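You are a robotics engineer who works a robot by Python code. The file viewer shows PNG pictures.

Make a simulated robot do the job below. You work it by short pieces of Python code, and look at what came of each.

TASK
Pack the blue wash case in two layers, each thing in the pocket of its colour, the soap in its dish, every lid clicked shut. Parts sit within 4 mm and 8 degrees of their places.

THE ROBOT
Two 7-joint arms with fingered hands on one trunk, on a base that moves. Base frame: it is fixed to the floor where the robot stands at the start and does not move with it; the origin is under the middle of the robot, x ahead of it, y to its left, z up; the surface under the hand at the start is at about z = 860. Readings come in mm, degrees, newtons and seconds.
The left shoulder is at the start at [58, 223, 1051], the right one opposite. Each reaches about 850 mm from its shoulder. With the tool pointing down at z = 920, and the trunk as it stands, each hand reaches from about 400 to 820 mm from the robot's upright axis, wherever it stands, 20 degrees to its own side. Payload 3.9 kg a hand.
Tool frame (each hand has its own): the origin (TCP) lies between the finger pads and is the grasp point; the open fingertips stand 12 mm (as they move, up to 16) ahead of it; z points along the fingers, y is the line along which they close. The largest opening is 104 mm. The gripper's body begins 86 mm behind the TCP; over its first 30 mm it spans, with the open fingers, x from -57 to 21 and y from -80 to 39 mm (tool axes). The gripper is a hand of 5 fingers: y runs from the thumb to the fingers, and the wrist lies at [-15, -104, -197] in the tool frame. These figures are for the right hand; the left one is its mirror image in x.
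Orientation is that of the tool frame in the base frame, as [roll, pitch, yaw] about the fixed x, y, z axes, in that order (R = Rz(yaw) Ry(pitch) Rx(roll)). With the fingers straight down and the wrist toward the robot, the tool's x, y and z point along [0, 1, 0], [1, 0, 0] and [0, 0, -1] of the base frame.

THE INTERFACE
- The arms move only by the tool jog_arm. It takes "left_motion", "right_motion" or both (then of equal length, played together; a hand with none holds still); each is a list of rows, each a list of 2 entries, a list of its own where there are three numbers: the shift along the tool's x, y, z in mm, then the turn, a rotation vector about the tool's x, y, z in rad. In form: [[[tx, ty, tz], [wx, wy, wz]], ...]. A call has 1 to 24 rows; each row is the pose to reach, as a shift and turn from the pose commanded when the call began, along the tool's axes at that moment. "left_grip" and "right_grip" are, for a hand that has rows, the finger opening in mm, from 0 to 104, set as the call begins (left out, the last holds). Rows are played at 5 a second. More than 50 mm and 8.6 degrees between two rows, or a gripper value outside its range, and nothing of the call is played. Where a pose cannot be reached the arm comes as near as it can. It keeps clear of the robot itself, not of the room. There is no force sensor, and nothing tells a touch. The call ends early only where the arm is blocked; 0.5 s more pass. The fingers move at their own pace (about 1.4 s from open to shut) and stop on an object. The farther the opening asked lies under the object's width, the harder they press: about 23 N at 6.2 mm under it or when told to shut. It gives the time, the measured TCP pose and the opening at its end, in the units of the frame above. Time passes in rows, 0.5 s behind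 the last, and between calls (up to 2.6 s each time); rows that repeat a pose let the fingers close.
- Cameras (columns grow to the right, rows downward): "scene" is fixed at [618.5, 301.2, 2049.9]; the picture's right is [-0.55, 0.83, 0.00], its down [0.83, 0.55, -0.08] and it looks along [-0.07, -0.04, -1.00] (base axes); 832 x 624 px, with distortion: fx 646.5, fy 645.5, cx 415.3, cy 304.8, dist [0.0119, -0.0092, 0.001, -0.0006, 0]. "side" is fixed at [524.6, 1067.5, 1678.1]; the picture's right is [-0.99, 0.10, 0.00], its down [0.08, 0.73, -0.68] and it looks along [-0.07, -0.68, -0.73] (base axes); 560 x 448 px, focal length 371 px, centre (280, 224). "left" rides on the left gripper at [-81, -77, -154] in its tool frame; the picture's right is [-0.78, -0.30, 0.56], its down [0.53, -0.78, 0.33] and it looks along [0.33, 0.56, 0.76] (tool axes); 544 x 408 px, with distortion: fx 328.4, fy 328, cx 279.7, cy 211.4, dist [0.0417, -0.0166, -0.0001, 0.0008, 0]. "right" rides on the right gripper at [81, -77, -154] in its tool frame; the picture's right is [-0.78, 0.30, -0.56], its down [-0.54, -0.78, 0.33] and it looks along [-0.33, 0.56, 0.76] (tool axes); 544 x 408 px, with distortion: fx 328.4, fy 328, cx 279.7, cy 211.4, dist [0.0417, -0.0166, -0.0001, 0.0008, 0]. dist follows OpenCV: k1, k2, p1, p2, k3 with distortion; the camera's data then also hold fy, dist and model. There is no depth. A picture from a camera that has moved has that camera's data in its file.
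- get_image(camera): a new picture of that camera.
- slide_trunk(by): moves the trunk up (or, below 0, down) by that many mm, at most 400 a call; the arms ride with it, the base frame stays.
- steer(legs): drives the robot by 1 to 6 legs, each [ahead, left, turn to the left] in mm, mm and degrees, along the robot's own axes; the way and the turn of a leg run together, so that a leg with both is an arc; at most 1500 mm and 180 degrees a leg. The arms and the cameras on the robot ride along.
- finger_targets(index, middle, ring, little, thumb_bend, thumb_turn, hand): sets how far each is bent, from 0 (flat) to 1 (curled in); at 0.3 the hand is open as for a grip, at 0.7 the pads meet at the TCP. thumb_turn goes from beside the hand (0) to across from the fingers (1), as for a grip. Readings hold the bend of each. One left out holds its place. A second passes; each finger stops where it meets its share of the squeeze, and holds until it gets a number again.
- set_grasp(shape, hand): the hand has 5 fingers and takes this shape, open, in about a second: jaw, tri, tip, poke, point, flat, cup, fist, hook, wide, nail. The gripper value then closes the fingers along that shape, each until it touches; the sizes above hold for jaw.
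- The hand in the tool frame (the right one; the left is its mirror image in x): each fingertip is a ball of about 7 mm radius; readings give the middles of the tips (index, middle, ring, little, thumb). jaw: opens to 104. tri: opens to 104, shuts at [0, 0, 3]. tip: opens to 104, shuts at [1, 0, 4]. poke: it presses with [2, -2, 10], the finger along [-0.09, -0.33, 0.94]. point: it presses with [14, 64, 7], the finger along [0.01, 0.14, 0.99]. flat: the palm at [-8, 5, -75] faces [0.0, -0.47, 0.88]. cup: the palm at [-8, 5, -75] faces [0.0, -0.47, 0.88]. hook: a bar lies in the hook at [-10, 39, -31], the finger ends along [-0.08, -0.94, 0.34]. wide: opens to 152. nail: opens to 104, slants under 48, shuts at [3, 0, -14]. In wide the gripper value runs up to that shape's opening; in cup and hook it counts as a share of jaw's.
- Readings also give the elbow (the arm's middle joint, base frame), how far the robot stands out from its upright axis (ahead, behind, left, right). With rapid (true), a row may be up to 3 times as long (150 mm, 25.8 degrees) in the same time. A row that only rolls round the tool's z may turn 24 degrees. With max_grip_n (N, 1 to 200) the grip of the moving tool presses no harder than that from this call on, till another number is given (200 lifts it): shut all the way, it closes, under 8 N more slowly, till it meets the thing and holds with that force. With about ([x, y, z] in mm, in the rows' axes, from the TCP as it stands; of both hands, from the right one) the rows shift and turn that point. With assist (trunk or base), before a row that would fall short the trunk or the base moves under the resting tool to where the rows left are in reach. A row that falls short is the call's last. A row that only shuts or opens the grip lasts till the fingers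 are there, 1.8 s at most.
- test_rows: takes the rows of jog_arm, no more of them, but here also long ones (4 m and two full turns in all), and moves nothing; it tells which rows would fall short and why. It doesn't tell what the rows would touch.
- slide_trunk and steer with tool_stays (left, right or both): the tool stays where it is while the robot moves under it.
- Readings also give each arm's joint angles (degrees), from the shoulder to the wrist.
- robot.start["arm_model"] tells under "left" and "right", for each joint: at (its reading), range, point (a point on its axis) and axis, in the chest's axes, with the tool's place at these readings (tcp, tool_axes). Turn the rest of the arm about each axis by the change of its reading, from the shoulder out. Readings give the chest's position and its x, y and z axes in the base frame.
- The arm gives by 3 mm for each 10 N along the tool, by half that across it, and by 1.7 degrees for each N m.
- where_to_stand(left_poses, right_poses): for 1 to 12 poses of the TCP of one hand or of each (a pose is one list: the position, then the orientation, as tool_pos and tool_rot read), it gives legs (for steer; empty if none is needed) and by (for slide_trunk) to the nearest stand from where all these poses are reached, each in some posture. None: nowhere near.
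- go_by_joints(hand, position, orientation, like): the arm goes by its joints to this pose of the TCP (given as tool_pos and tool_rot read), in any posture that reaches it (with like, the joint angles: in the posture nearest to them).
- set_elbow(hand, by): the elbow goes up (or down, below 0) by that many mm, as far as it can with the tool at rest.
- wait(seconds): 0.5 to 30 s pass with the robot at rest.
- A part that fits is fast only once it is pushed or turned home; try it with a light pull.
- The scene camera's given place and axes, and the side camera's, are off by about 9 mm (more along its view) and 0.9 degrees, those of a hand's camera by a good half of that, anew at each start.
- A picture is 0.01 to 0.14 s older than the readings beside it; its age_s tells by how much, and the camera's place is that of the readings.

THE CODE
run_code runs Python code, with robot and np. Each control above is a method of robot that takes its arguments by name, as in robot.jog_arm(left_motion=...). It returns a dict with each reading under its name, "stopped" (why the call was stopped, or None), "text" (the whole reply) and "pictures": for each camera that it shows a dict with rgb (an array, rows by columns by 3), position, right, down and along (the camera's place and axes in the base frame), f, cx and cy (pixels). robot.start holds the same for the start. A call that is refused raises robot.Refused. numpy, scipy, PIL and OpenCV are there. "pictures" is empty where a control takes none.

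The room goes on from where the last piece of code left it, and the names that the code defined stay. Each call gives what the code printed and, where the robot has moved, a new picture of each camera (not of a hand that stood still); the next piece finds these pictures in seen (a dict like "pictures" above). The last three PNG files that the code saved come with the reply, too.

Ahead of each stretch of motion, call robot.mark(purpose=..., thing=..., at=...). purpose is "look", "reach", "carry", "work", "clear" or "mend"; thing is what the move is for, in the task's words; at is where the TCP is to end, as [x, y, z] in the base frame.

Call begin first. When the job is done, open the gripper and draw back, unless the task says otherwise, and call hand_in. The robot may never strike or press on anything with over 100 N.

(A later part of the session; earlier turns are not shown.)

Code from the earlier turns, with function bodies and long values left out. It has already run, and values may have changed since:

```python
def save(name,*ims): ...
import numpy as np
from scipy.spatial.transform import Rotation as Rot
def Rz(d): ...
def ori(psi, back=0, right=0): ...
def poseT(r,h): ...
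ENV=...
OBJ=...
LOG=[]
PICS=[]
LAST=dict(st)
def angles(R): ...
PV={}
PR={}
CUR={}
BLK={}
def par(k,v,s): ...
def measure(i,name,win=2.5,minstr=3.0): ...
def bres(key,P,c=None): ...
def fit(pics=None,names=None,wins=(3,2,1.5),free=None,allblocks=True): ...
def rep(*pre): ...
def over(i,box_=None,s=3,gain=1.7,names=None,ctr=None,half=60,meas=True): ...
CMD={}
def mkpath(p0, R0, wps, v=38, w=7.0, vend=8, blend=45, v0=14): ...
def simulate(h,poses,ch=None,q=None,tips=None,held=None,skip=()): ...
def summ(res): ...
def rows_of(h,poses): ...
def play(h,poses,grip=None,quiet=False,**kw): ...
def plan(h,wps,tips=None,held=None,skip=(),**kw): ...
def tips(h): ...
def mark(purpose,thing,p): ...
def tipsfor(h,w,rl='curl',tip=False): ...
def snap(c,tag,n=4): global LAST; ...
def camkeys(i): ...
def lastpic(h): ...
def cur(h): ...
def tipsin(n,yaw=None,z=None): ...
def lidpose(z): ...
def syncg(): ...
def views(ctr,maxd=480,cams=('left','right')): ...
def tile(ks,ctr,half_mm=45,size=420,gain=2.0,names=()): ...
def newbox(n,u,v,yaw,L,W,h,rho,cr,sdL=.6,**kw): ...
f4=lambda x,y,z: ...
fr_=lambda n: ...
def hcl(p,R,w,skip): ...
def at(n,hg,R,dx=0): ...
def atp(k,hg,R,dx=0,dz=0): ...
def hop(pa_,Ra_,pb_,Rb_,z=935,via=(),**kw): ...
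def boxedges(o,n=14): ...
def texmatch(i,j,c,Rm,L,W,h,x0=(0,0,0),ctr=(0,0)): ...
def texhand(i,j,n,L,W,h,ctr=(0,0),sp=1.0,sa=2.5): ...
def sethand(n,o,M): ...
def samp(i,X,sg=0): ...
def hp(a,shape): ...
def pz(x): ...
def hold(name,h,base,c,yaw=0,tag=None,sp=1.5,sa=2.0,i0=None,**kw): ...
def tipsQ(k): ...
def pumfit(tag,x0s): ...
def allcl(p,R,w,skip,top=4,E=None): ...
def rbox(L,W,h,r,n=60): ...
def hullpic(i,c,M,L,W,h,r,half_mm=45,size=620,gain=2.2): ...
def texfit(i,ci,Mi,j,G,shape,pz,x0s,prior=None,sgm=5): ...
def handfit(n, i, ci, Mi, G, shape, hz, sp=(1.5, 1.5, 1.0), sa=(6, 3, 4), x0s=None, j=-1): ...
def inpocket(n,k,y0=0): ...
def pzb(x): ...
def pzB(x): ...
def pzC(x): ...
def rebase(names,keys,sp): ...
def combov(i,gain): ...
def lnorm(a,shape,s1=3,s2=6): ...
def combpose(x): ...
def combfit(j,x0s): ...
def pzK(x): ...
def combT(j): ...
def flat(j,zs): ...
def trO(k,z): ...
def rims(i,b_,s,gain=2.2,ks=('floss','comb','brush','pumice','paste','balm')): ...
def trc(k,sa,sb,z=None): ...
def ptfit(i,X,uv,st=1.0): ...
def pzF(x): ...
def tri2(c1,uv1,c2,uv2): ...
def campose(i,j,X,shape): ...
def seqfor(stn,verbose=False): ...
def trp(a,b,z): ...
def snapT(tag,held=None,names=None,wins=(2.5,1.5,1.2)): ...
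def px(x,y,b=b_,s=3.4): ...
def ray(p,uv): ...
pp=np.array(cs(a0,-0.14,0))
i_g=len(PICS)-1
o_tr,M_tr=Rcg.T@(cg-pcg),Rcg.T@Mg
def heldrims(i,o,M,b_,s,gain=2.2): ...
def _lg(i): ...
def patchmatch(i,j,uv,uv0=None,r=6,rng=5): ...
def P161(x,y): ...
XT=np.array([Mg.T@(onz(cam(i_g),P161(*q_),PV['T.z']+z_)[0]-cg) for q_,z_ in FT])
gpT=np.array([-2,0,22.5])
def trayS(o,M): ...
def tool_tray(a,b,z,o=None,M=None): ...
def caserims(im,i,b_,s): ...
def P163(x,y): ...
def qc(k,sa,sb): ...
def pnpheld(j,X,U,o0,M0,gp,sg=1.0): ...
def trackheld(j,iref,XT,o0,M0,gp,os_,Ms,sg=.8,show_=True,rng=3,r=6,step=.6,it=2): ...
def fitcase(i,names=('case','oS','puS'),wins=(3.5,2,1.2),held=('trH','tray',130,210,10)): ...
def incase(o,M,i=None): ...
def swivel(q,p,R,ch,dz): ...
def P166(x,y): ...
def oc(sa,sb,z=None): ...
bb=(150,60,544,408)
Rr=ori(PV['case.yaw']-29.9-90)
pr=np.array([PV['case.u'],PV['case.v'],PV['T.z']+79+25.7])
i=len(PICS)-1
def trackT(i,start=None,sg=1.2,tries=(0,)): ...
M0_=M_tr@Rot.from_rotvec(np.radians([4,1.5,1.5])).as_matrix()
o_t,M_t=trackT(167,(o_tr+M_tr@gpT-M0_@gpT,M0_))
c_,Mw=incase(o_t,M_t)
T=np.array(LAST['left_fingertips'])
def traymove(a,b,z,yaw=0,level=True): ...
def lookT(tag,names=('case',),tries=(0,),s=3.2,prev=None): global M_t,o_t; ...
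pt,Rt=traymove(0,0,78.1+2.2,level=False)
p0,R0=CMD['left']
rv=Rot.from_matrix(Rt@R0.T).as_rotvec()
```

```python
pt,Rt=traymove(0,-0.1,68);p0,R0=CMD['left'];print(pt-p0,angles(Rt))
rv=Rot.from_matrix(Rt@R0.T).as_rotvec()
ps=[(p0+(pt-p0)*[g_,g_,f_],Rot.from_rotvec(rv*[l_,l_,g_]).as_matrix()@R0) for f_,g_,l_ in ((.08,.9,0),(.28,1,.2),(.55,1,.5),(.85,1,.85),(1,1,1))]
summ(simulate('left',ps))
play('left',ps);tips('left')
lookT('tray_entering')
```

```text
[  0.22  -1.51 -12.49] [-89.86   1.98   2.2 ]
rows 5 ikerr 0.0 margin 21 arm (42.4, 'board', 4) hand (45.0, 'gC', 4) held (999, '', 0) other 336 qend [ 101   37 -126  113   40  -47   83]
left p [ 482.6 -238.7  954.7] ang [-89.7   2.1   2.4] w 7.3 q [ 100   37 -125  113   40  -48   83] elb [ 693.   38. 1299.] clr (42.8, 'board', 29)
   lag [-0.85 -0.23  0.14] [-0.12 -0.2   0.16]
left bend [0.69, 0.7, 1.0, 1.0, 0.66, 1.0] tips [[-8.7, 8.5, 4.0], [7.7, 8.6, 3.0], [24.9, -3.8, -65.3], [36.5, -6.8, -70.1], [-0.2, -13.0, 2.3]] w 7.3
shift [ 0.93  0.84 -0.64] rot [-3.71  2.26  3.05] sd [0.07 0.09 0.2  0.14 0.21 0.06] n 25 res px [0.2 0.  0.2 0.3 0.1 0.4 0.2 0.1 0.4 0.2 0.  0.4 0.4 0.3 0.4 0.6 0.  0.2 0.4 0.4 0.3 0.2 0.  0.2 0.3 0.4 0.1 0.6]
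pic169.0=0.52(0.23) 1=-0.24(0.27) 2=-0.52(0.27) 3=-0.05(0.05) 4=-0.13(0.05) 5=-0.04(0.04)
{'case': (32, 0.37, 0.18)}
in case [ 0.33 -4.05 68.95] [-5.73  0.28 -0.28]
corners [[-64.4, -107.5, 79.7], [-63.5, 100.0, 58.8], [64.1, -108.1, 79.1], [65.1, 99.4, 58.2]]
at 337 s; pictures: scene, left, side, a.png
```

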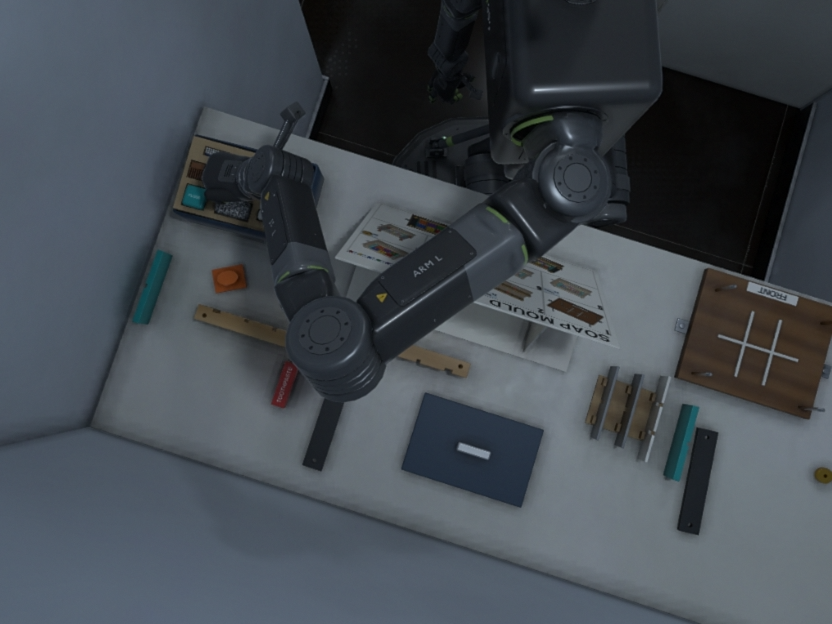

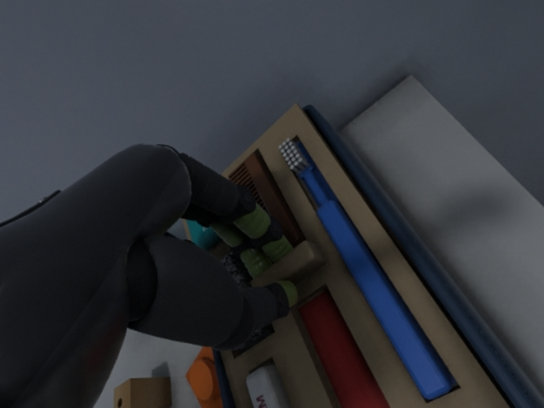

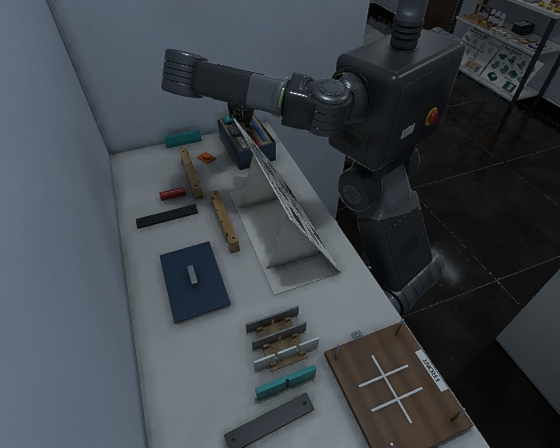

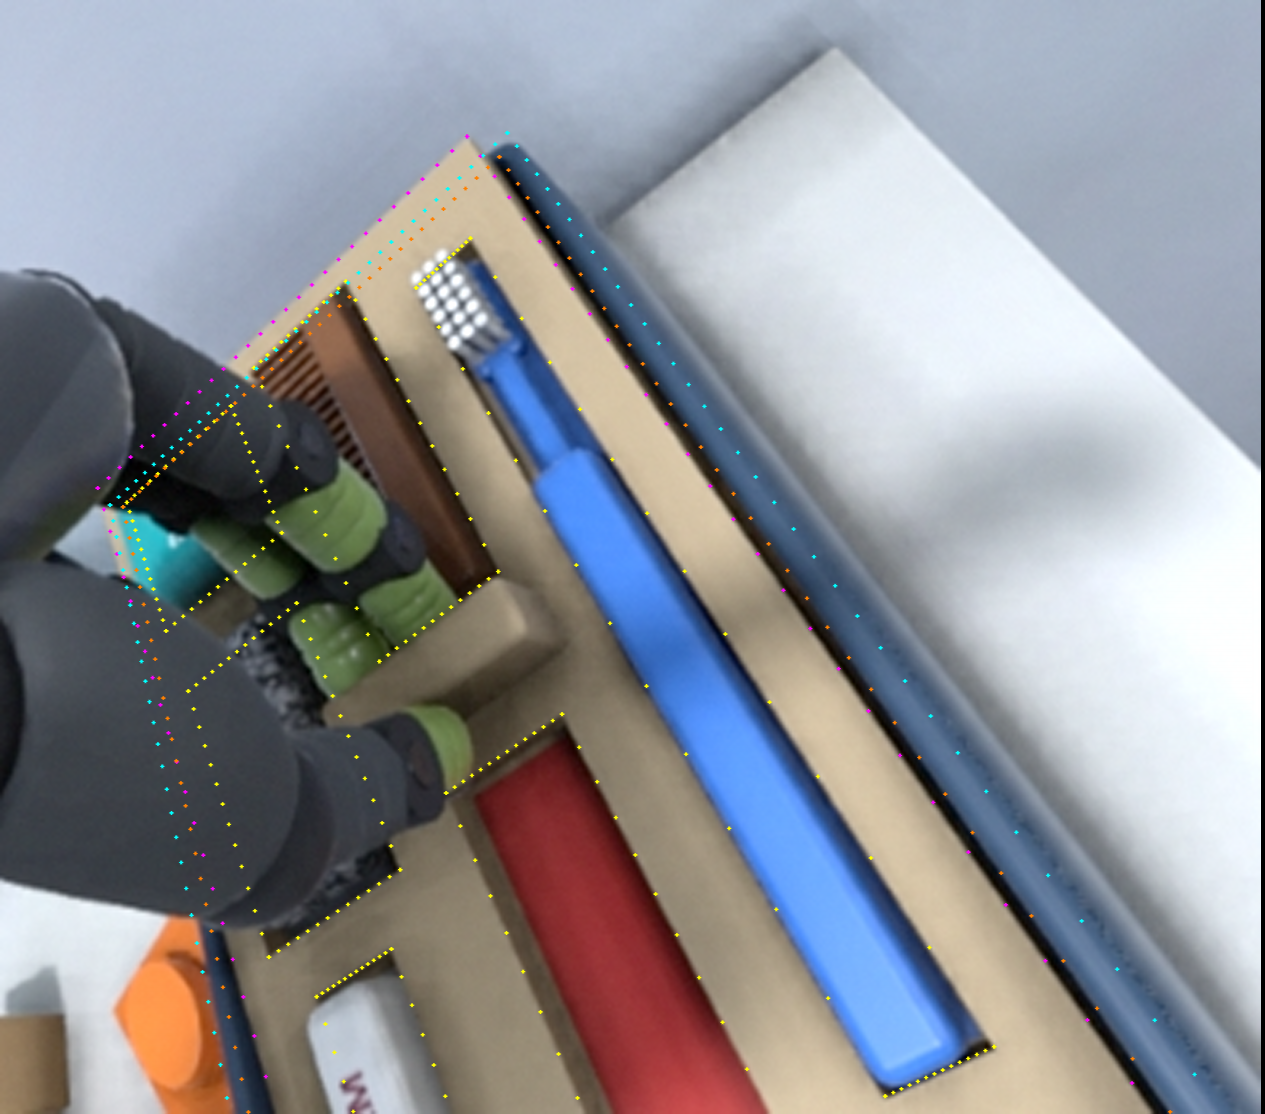

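```python
p0,R0=CMD['left'];d=Rz(PV['case.yaw'])@np.array([0,3.2,0])
mark('mend','tray',p0+d)
play('left',[(p0+d*f_+[0,0,z_],R0) for f_,z_ in ((.5,.8),(1,1.0),(1,1.0))]);tips('left')
M0_=M_tr@Rot.from_rotvec(np.radians([0,2.2,3])).as_matrix();o_t,M_t=o_t+M_t@gpT-M0_@gpT,M0_
lookT('tray_shifted')
```

```text
left p [ 481.6 -235.6  954.2] ang [-89.7   2.2   2.4] w 7.0 q [ 100   37 -125  114   39  -48   83] elb [ 691.   40. 1300.] clr (41.4, 'board', 29)
   lag [-1.66 -0.33 -1.36] [-0.22 -0.21  0.15]
left bend [0.69, 0.7, 1.0, 1.0, 0.66, 1.0] tips [[-8.7, 8.5, 4.0], [8.4, 9.2, 3.3], [24.9, -3.8, -65.3], [36.5, -6.8, -70.1], [-0.2, -13.0, 2.3]] w 7.0
shift [ 0.71  0.65 -0.57] rot [-0.4   2.47  2.66] sd [0.07 0.06 0.18 0.16 0.2  0.06] n 26 res px [0.2 0.1 0.2 0.3 0.  0.  0.3 0.1 0.3 0.2 0.1 0.4 0.3 0.2 0.  0.2 0.  0.3 0.3 0.4 0.2 0.1 0.  0.2 0.1 0.4 0.4 0.8]
pic170.0=0.08(0.22) 1=-0.38(0.27) 2=-0.83(0.26) 3=-0.03(0.05) 4=-0.07(0.05) 5=-0.02(0.05)
{'case': (32, 0.28, 0.11)}
in case [-0.28  0.86 69.52] [-2.53  0.25 -0.62]
corners [[-65.7, -102.6, 74.4], [-63.4, 105.7, 65.2], [62.9, -104.0, 73.9], [65.1, 104.3, 64.6]]
at 338 s; pictures: scene, left, side, a.png
```

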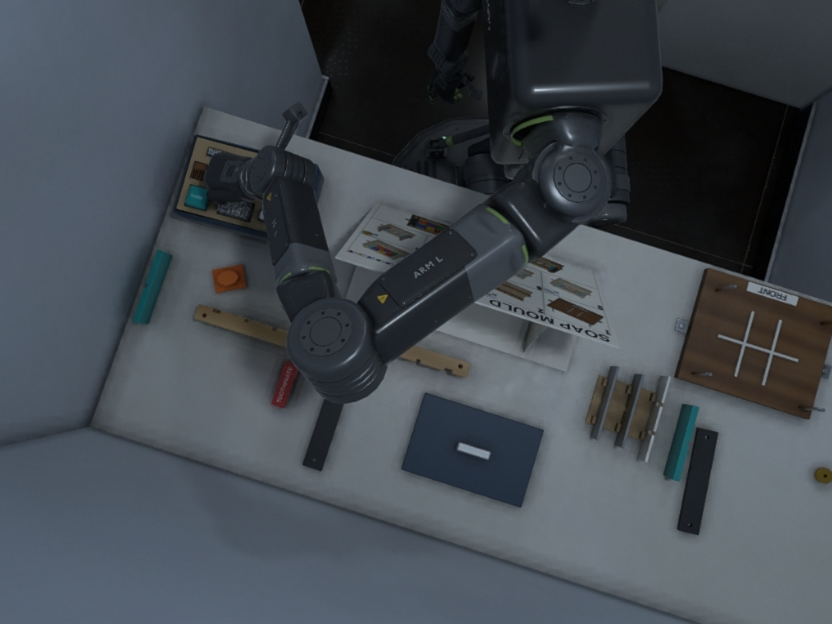

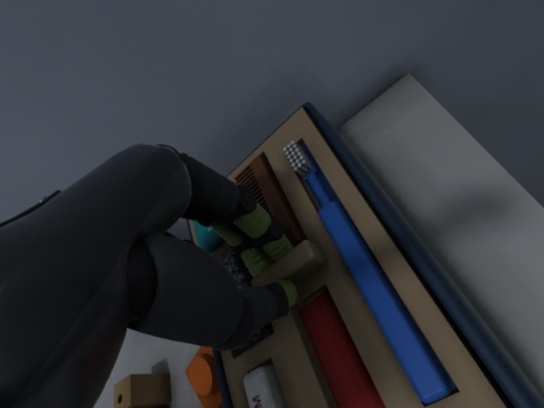

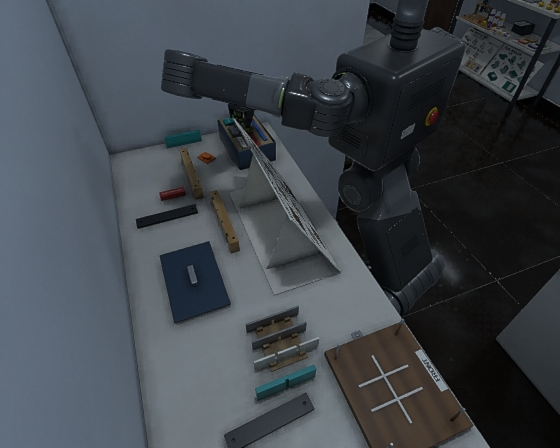

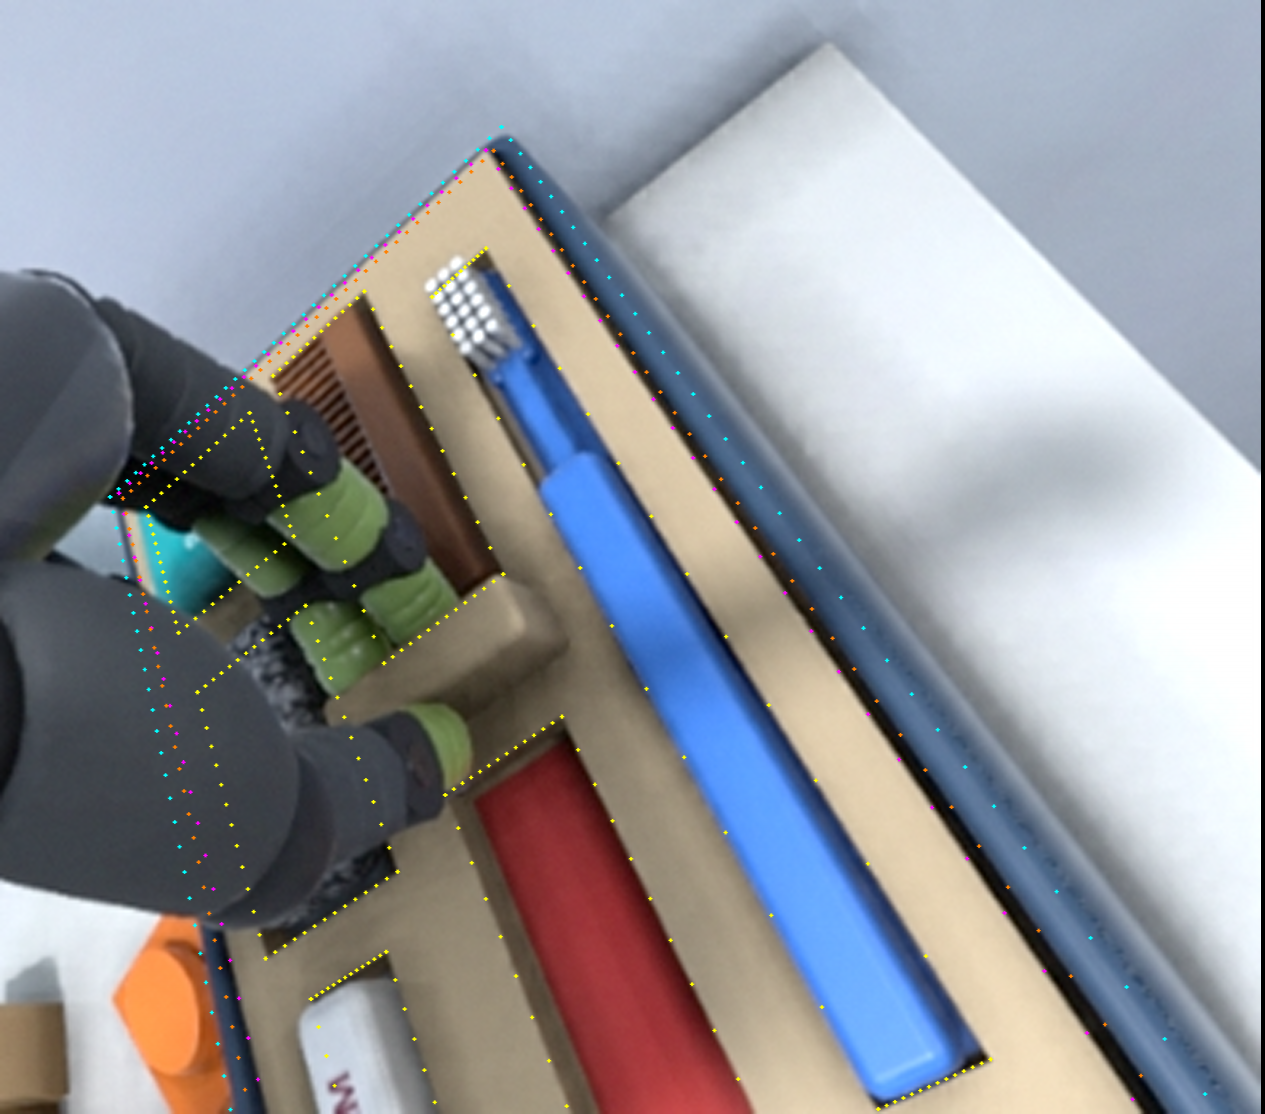

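```python
pt,Rt=traymove(0,0,43.0);p0,R0=CMD['left']
rv=Rot.from_matrix(Rt@R0.T).as_rotvec();rv[:2]*=.8;print(pt-p0,np.degrees(rv))
ps=[(p0+(pt-p0)*[g_,g_,f_],Rot.from_rotvec(rv*g_).as_matrix()@R0) for f_,g_ in ((.1,.25),(.3,.55),(.52,.8),(.72,1),(.87,1),(.96,1),(1,1))]
summ(simulate('left',ps))
mark('carry','tray',pt)
play('left',ps);tips('left')
M0_=M_tr@Rot.from_rotvec(np.radians([0,2.2,2.5])).as_matrix();o_t,M_t=o_t+M_t@gpT-M0_@gpT,M0_
lookT('tray_down')
```

```text
[  0.3   -2.03 -26.6 ] [ 2.03 -0.09  0.62]
rows 7 ikerr 0.0 margin 21 arm (32.1, 'board', 6) hand (20.4, 'gC', 6) held (999, '', 0) other 336 qend [  98   35 -126  110   40  -47   83]
left p [ 482.4 -238.2  929.6] ang [-89.3   0.1   2.6] w 6.5 q [  98   35 -126  110   40  -47   84] elb [ 686.   33. 1292.] clr (34.1, 'board', 28)
   lag [-1.15 -0.93  0.64] [-0.15 -0.3   0.02]
left bend [0.68, 0.69, 1.0, 1.0, 0.66, 1.0] tips [[-8.6, 10.4, 4.0], [8.4, 9.2, 3.3], [24.9, -3.8, -65.3], [36.5, -6.8, -70.1], [0.5, -12.2, 3.1]] w 6.5
shift [ 0.63  0.51 -0.63] rot [0.37 2.36 2.3 ] sd [0.07 0.07 0.18 0.19 0.23 0.07] n 25 res px [0.1 0.2 0.3 0.3 0.4 0.  0.7 0.2 0.3 0.3 0.  0.3 0.3 0.1 0.2 0.1 0.  0.5 0.  0.3 0.1 0.1 0.  0.3 0.3 0.6 0.3 0.6]
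pic171.0=0.56(0.19) 1=-0.59(0.21) 2=-1.07(0.27) 3=-0.05(0.04) 4=-0.14(0.04) 5=-0.02(0.05)
{'case': (50, 0.33, 0.13)}
in case [ 0.18 -0.96 44.16] [ 0.28  0.08 -0.39]
corners [[-64.8, -104.8, 43.7], [-63.4, 103.7, 44.8], [63.7, -105.7, 43.6], [65.2, 102.9, 44.6]]
at 339 s; pictures: scene, left, side, a.png
```

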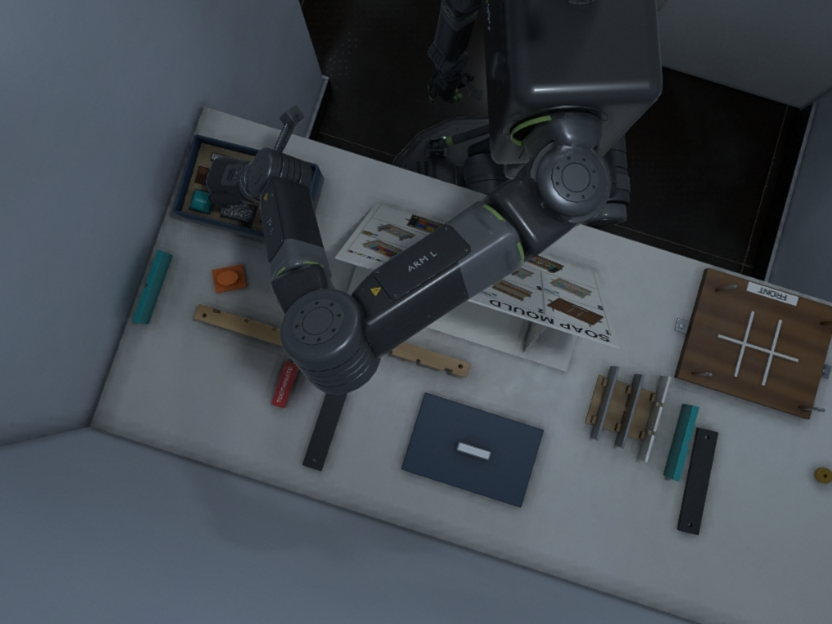

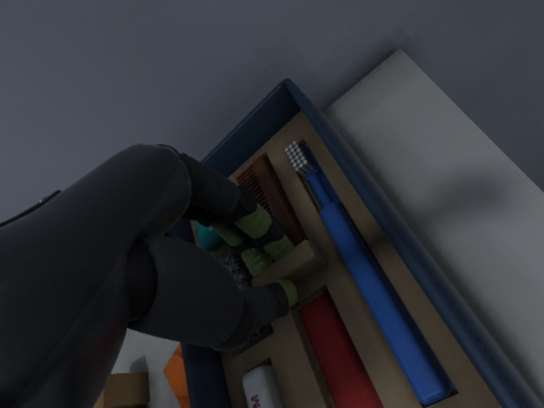

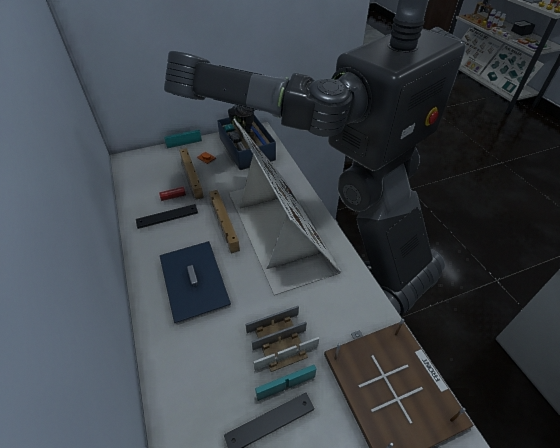

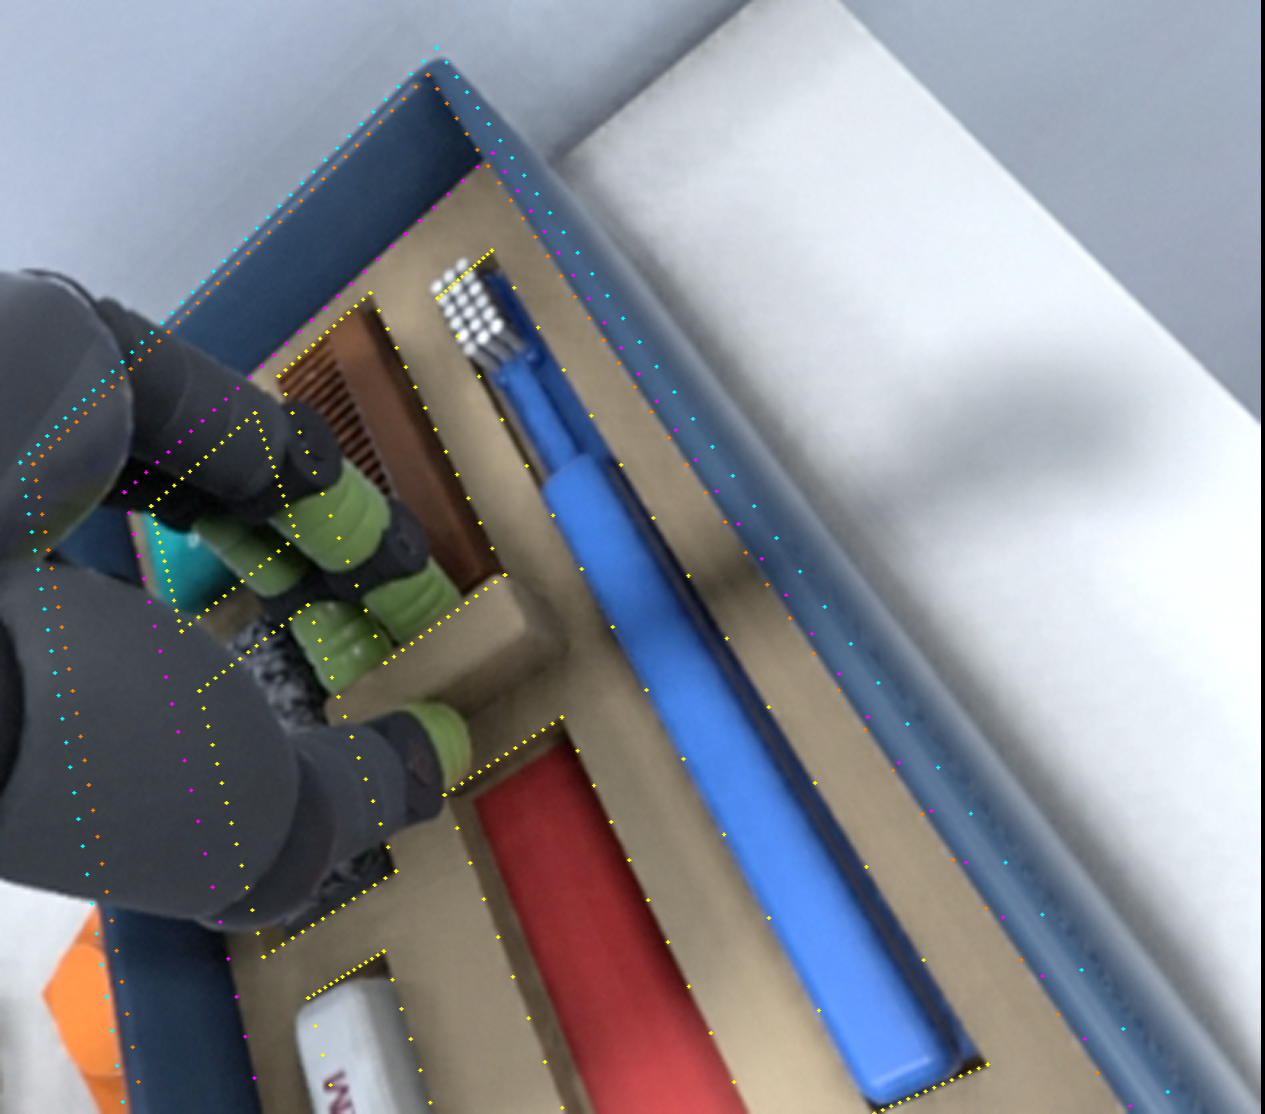

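```python
p0,R0=CMD['left'];d=Rz(PV['case.yaw'])@np.array([0,0.6,-1.8])
play('left',[(p0+d,R0)],quiet=True)
mark('clear','tray',p0+d)
play('left',[(p0+d,R0)],grip=22);tips('left')
lookT('tray_released')
```

```text
left p [ 482.2 -235.8  928.4] ang [-89.3   0.1   2.4] w 23.7 q [  98   35 -126  111   39  -47   84] elb [ 687.   29. 1290.] clr (32.2, 'board', 28)
   lag [-1.37  0.84  1.24] [-0.15 -0.1   0.02]
left bend [0.63, 0.62, 0.96, 0.97, 0.62, 1.0] tips [[-7.5, 17.7, 3.3], [8.4, 18.4, 3.7], [25.8, -7.2, -56.5], [36.1, -6.8, -62.9], [0.1, -19.4, 3.8]] w 23.7
shift [ 0.75 -2.5   0.84] rot [0.71 2.52 2.72] sd [0.07 0.08 0.18 0.21 0.24 0.07] n 24 res px [0.2 0.2 0.1 0.7 0.3 0.  0.6 0.1 0.2 0.3 0.  0.7 0.4 0.2 0.2 0.4 0.  0.4 0.4 0.2 0.1 0.1 0.  0.  0.2 0.8 0.3 0.6]
pic172.0=-0.33(0.19) 1=-0.47(0.21) 2=-1.01(0.25) 3=-0.04(0.04) 4=-0.02(0.04) 5=-0.04(0.04)
{'case': (50, 0.16, 0.03)}
in case [-0.63 -0.52 44.57] [ 0.5   0.07 -0.06]
corners [[-65.0, -104.7, 43.7], [-64.8, 103.8, 45.6], [63.5, -104.8, 43.6], [63.7, 103.7, 45.4]]
at 341 s; pictures: scene, left, side, a.png
```

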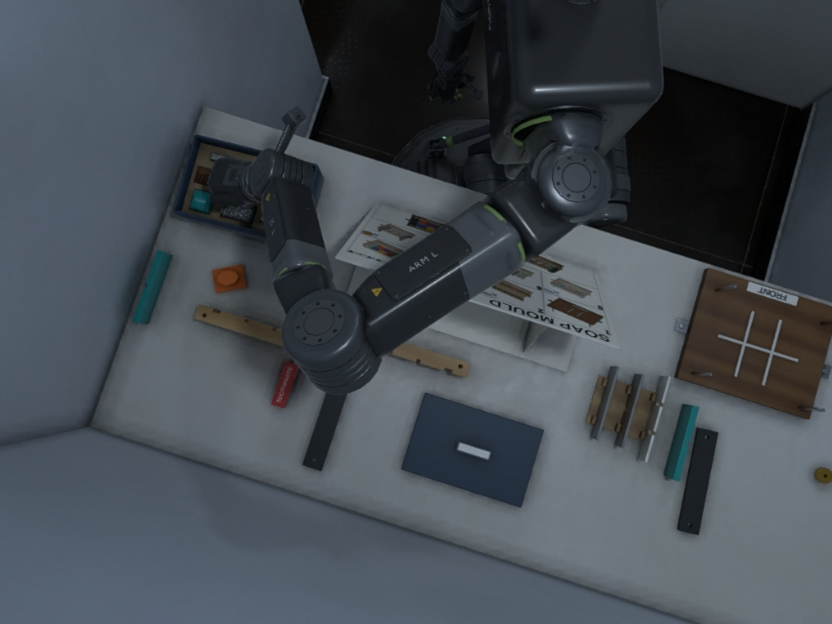

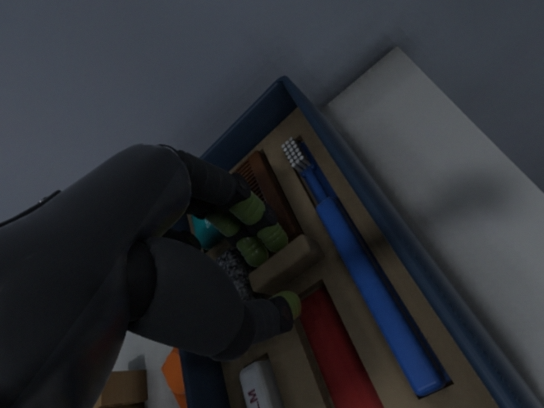

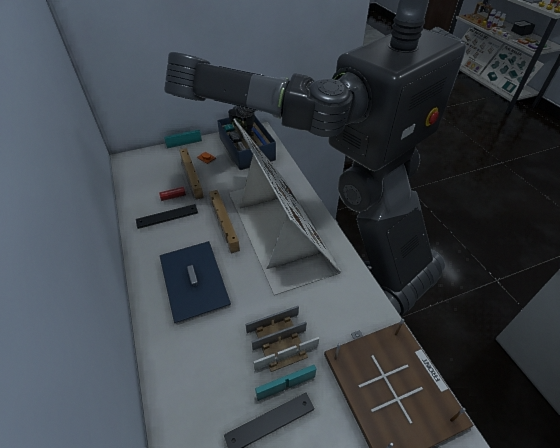

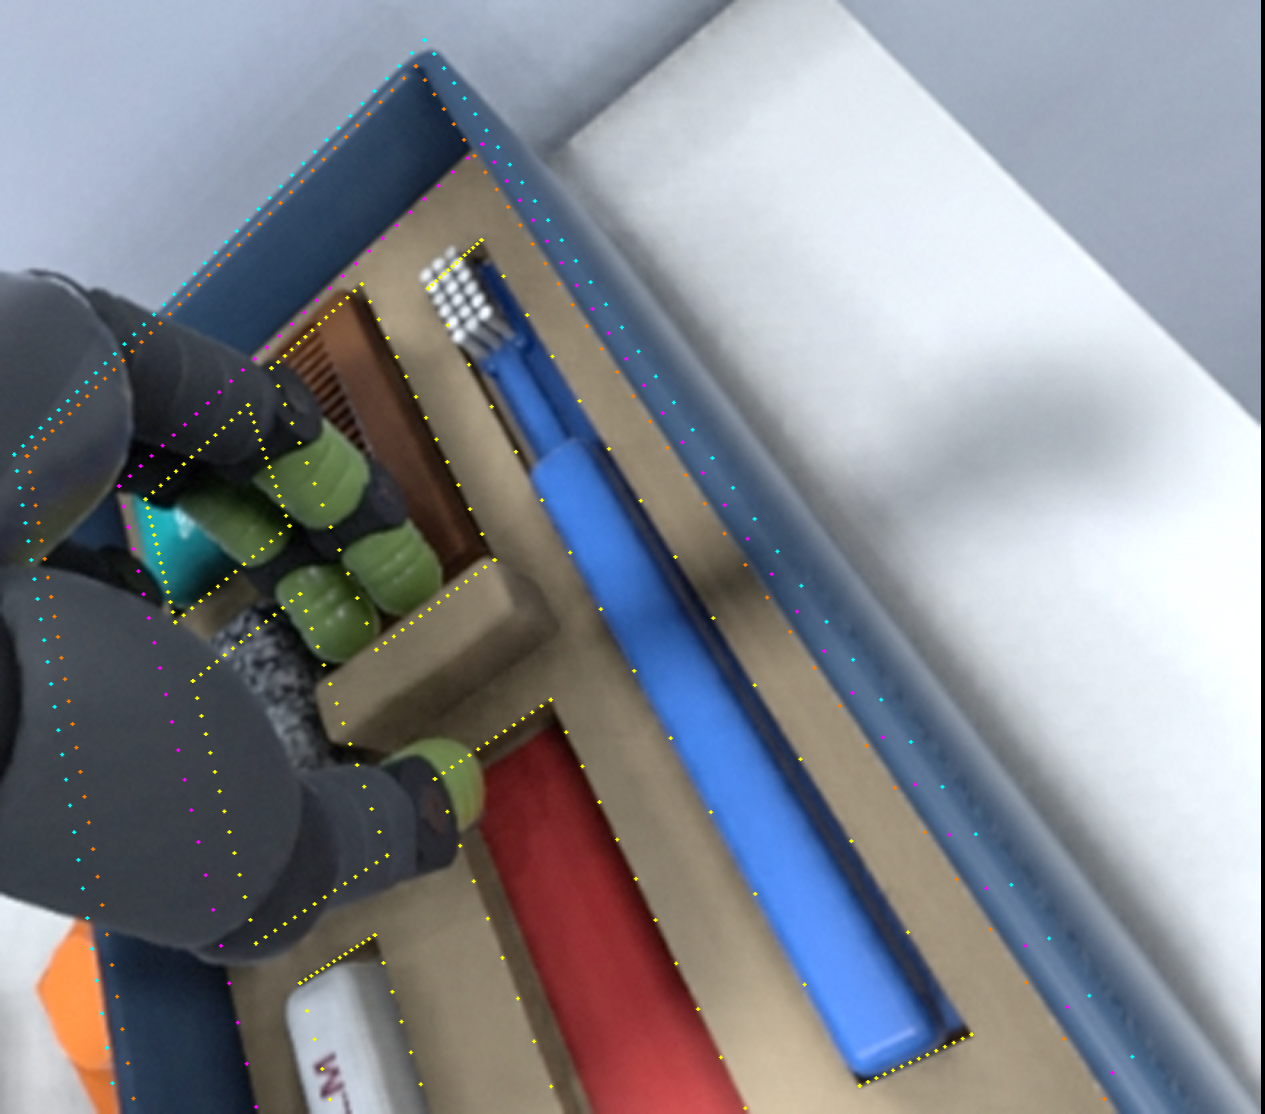

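```python
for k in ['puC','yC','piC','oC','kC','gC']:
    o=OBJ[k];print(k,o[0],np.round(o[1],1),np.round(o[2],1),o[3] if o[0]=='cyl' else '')
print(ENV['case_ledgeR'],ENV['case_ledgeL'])
s_=open('vis.py').read();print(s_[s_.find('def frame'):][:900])
c_,Mw=incase(o_t,M_t);Rw=Rz(PV['case.yaw']);ct=np.array([PV['case.u'],PV['case.v'],PV['T.z']])+Rw@c_
for k,x,s0 in (('t2.u',ct[0],1),('t2.v',ct[1],1),('t2.z',PV['T.z']+44.2,1),('t2.yaw',PV['case.yaw']-0.1,.3)):par(k,float(x),s0)
F2=('6d','t2.u','t2.v','t2.z','t2.yaw',0,0)
for k,k0 in (('Q2paste','Qpaste'),('Q2paste_r','Qpaste_r'),('Q2brush_r','Qbrush_r'),('N2comb','Ncomb'),('N2floss','Nfloss'),('N2pumice','Npumice')):
    CUR[k]={**CUR[k0],'fr':F2,'z1':'tr.h','t':(172,1e9)}
CUR['tray2']={**CUR['tray'],'fr':F2,'z0':0,'z1':'tr.h','t':(172,1e9),'lw':1}
CUR['trH']['t']=(162,172)
def t2p(a,b,z):return np.array([PV['t2.u'],PV['t2.v'],PV['t2.z']+z])+Rz(PV['t2.yaw'])@[a,b,0]
def t2(k,z):return t2p(PV[f'Q{k}.a'],PV[f'Q{k}.b'],z)
dR=Rz(PV['t2.yaw']-PV['tr.yaw'])
for k,o in TRAYOBJ.items():OBJ[k]=('box',t2p(0,0,0)+dR@(o[1]-trp(0,0,0)),o[2],dR@o[3])
EE={**ENV,**OBJ}
ppa=np.array([PV['paste.u'],PV['paste.v'],PV['T.z']+18.8]);Rpa=ori(PV['paste.yaw']-90)
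print(allcl(ppa,Rpa,36,('paste',),5))
p0,R0=CMD['left'];T_=tipsfor('left',36)
ps=plan('left',[(np.r_[p0[:2],985],R0),(np.r_[p0[:2]+[120,0],985],Rpa),(np.r_[ppa[:2],950],Rpa),(ppa+[0,0,24],Rpa)],tips=T_,skip=('table','tray','comb'),blend=35)
res=simulate('left',ps,tips=T_,skip=('table','tray','comb'));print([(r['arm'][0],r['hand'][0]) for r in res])
Rpp=ori(PV['t2.yaw']-180);ppp=t2('paste',3.7+18.8)
ps2=mkpath(ppa,Rpa,[(np.r_[ppa[:2],960],Rpa),(np.array([650,-170,992]),ori(-135)),(np.r_[ppp[:2],985],Rpp),(ppp,Rpp)],blend=35)
res2=simulate('left',ps2,q=res[-1]['q'],tips=tipsfor('left',23),skip=('table','paste'));summ(res2);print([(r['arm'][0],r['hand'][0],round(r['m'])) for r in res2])
print(allcl(ppp,Rpp,31,('paste',),6))
```

```text
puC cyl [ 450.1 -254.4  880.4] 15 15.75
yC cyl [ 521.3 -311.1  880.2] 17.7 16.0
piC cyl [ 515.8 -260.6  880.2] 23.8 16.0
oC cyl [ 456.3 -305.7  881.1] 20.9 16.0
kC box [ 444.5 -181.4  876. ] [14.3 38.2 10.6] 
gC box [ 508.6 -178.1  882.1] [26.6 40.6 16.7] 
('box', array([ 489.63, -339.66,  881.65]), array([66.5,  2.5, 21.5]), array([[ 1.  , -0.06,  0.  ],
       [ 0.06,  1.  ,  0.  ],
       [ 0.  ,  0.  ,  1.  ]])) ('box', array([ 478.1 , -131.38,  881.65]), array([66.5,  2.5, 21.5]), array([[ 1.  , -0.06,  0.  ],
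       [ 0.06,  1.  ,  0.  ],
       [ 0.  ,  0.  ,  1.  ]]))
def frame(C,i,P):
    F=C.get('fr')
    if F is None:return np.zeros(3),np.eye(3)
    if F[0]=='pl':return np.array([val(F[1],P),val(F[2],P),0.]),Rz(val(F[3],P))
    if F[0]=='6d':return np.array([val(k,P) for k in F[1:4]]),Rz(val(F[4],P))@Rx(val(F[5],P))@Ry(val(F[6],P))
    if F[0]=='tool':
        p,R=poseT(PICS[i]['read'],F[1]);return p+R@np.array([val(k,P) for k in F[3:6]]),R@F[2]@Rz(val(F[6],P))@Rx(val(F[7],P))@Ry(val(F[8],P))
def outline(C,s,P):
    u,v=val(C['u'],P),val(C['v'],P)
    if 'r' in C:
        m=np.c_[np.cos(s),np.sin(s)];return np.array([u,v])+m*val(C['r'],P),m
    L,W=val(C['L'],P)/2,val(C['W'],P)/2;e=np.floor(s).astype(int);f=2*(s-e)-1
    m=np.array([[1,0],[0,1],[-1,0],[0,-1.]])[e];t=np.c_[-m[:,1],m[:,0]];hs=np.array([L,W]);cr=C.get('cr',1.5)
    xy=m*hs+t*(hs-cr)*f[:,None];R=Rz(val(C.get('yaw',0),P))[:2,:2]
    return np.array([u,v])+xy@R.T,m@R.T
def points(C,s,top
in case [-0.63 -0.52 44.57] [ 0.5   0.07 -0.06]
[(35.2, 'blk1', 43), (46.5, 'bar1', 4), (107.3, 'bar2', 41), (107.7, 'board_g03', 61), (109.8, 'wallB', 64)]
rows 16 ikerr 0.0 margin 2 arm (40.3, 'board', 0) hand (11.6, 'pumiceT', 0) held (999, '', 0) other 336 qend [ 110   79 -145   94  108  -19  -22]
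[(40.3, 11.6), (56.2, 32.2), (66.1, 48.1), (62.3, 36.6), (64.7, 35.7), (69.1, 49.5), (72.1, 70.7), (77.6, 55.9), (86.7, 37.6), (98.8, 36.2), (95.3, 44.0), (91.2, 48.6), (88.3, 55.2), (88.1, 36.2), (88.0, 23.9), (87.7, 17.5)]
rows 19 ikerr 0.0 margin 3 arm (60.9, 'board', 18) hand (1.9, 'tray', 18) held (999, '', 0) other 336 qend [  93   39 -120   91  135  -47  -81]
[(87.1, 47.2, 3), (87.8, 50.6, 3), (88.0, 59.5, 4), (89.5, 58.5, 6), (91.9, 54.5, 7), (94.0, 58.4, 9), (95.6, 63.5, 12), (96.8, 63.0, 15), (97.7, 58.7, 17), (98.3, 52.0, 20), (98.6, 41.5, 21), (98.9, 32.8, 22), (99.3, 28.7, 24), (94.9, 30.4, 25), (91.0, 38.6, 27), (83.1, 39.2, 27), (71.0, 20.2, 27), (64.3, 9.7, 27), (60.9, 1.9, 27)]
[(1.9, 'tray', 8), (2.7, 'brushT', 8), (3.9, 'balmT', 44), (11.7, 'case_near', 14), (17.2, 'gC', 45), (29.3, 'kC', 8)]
at 341 s; pictures: none, as the robot has not moved
```

```python
t_=robot.test_rows(left_motion=rows_of('left',ps))['text'];print(t_[:300])
if t_.startswith('every row is in reach'):
    mark('reach','toothpaste',ppa)
    play('left',ps,grip=30);tips('left')
    snap('left','over_paste');i=len(PICS)-1
    measure(i,'paste',4);fit(pics=[i],names=['paste','blk1'],wins=(4,2.5,1.5),free=lambda k:k.startswith('pic'),allblocks=False);rep(f'pic{i}')
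    print({b[1]:(len(BLK[b]['s']),round(float(np.sqrt(np.mean(bres(b,PV)**2))),2)) for b in BLK if b[0]==i})
    tipsin('paste')
    c0=np.array([PV['paste.u'],PV['paste.v'],PV['T.z']])
    save('a.png',hullpic(i,c0,Rz(PV['paste.yaw']),PV['paste.L'],PV['paste.W'],PV['paste.h'],.4,half_mm=60,size=1000))
    sc=snap('scene','tray_in_case');save('b.png',over(len(PICS)-1,(160,120,340,260),7,gain=2.2,names=[]))
```

```text
every row is in reach
left fingertips at the last pose, as now bent (base frame): [[777.0, 123.0, 900.0], [793.0, 128.0, 900.0], [801.0, 156.0, 961.0], [812.0, 160.0, 967.0], [774.0, 161.0, 901.0]]
left p [787.6 -76.8 903.3] ang [-90.4  -0.    0.3] w 29.8 q [  93   82 -123   95   96  -24  -14] elb [ 752.  284. 1251.] clr (78.6, 'board', 3)
   lag [-1.38  1.73  0.43] [-0.  -0.3  0.3]
left bend [0.58, 0.58, 0.95, 0.96, 0.59, 1.0] tips [[-8.1, 21.4, 3.1], [9.2, 21.7, 3.3], [25.0, -7.0, -54.8], [36.4, -8.6, -61.9], [-0.5, -23.2, 3.2]] w 29.8
pic173.0=-0.05(0.28) 1=0.73(0.27) 2=-0.70(0.36) 3=0.07(0.07) 4=-0.02(0.07) 5=-0.05(0.07)
{'paste': (48, 1.31), 'blk1': (20, 0.19)}
tips [[-8.6, -19.3, 43.2], [8.7, -19.5, 43.1], [-1.4, 25.3, 43.2]] [-90.29  -0.05   0.4 ]
at 345 s; pictures: scene, left, side, a.png, b.png
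```

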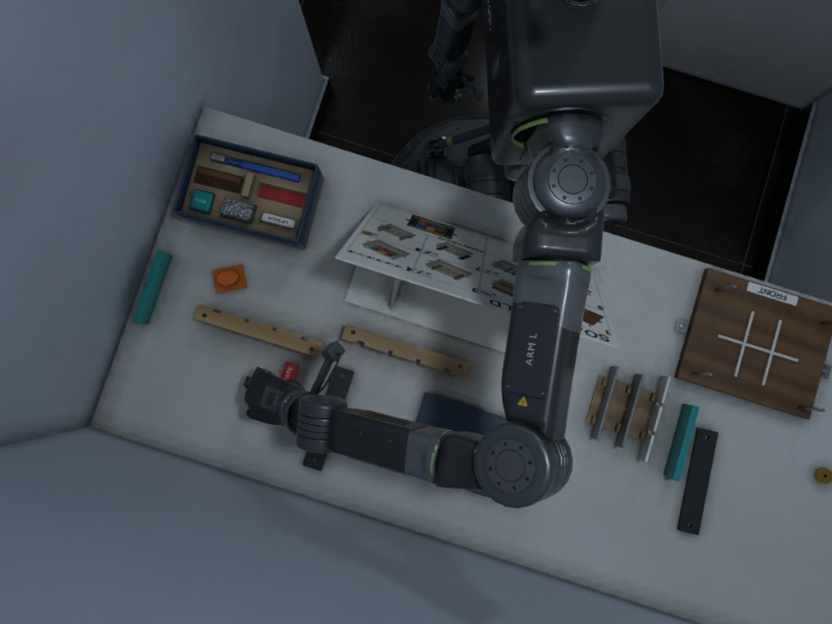

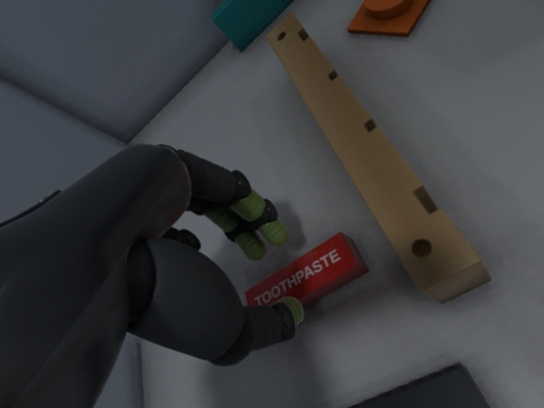

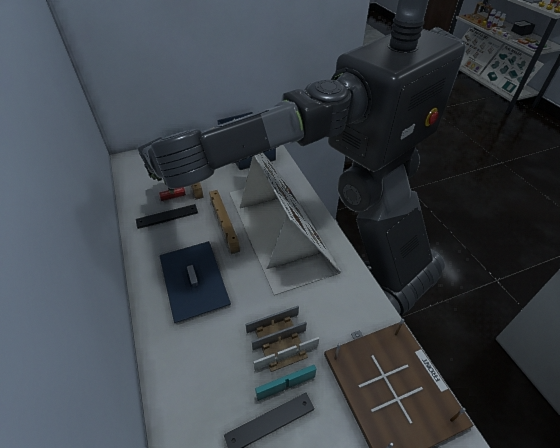

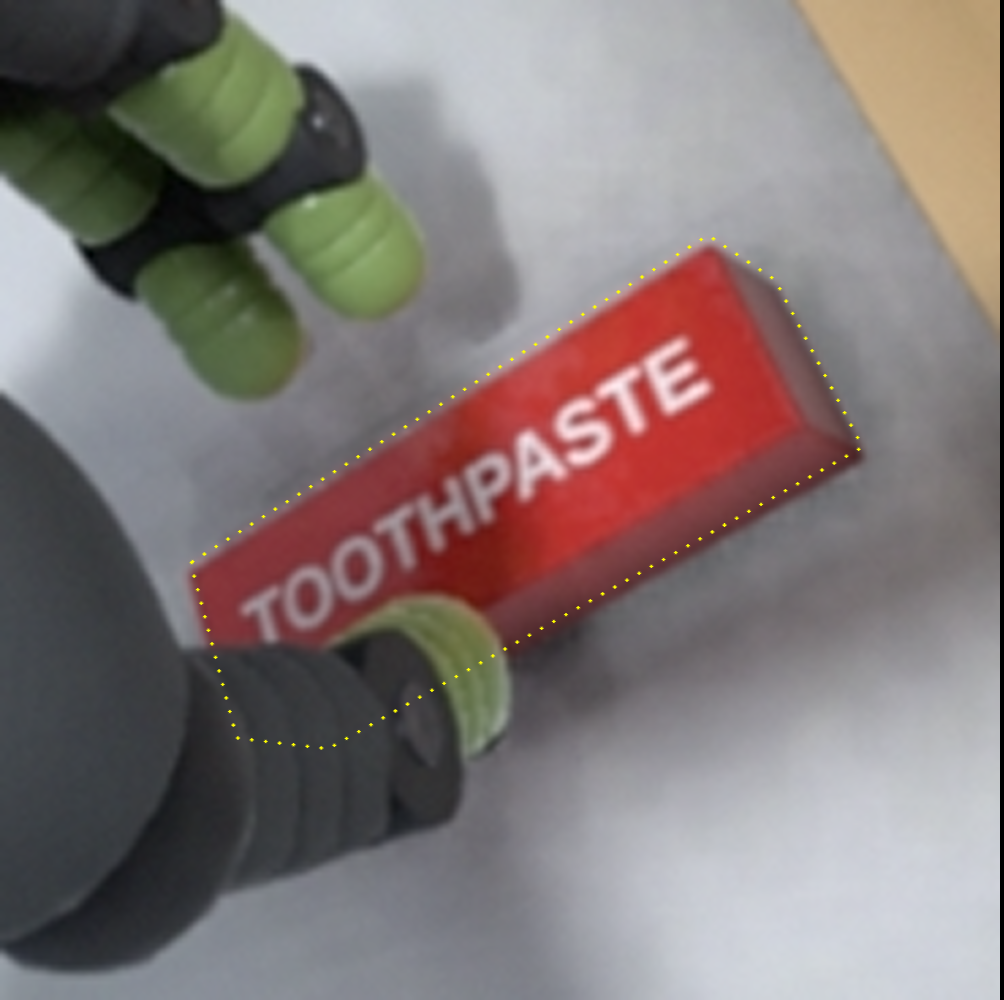

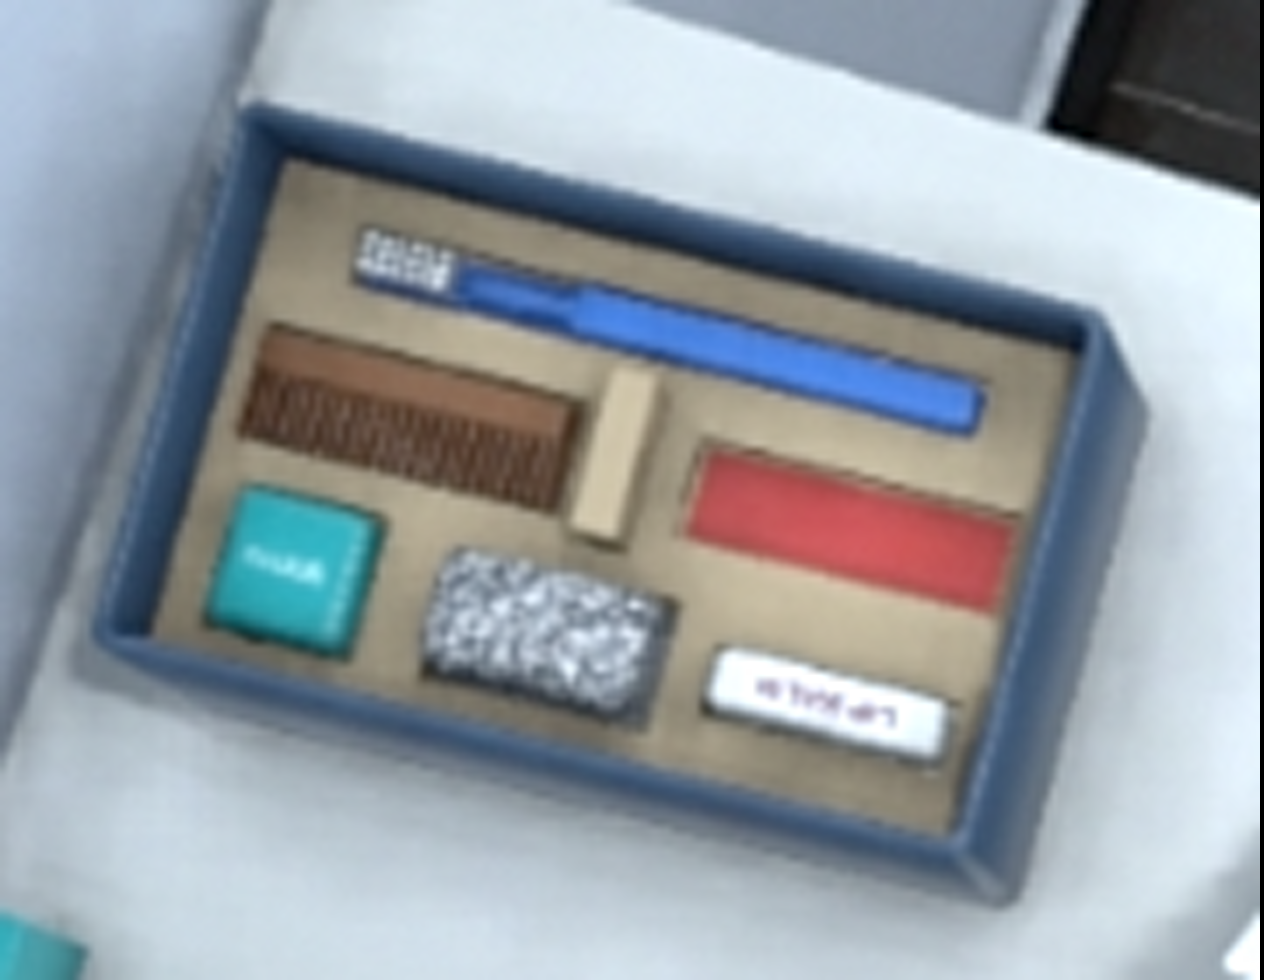

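```python
i=173
print(cur('left')[0],poseT(PICS[i]['read'],'left')[0],poseT(LOG[-1][1],'left')[0],PICS[i]['age_s'])
snap('left','over_paste2');i=len(PICS)-1;print(i,poseT(PICS[i]['read'],'left')[0],np.abs(PICS[i]['rgb'].astype(float)-PICS[173]['rgb']).mean())
measure(i,'paste',4);fit(pics=[i],names=['paste'],wins=(4,2.5,1.5),free=lambda k:k.startswith('pic'),allblocks=False);rep(f'pic{i}')
print({b[1]:(len(BLK[b]['s']),round(float(np.sqrt(np.mean(bres(b,PV)**2))),2)) for b in BLK if b[0]==i})
print(cur('left')[0]);tipsin('paste')
save('a.png',hullpic(i,c0,Rz(PV['paste.yaw']),PV['paste.L'],PV['paste.W'],PV['paste.h'],.4,half_mm=60,size=900))
```

```text
[788.24 -76.33 906.41] [787.95 -77.5  906.16] [787.55 -76.75 903.3 ] 0.019
175 [787.95 -77.5  906.16] 2.1877661986976165
pic175.0=-0.12(0.31) 1=0.06(0.29) 2=0.09(0.44) 3=0.00(0.07) 4=0.02(0.07) 5=-0.00(0.08)
{'paste': (60, 0.24)}
[788.15 -77.54 906.17]
tips [[-8.7, -20.5, 43.0], [8.6, -20.7, 42.9], [-1.4, 24.1, 42.9]] [-90.28   0.04   0.37]
at 345 s; pictures: a.png
```

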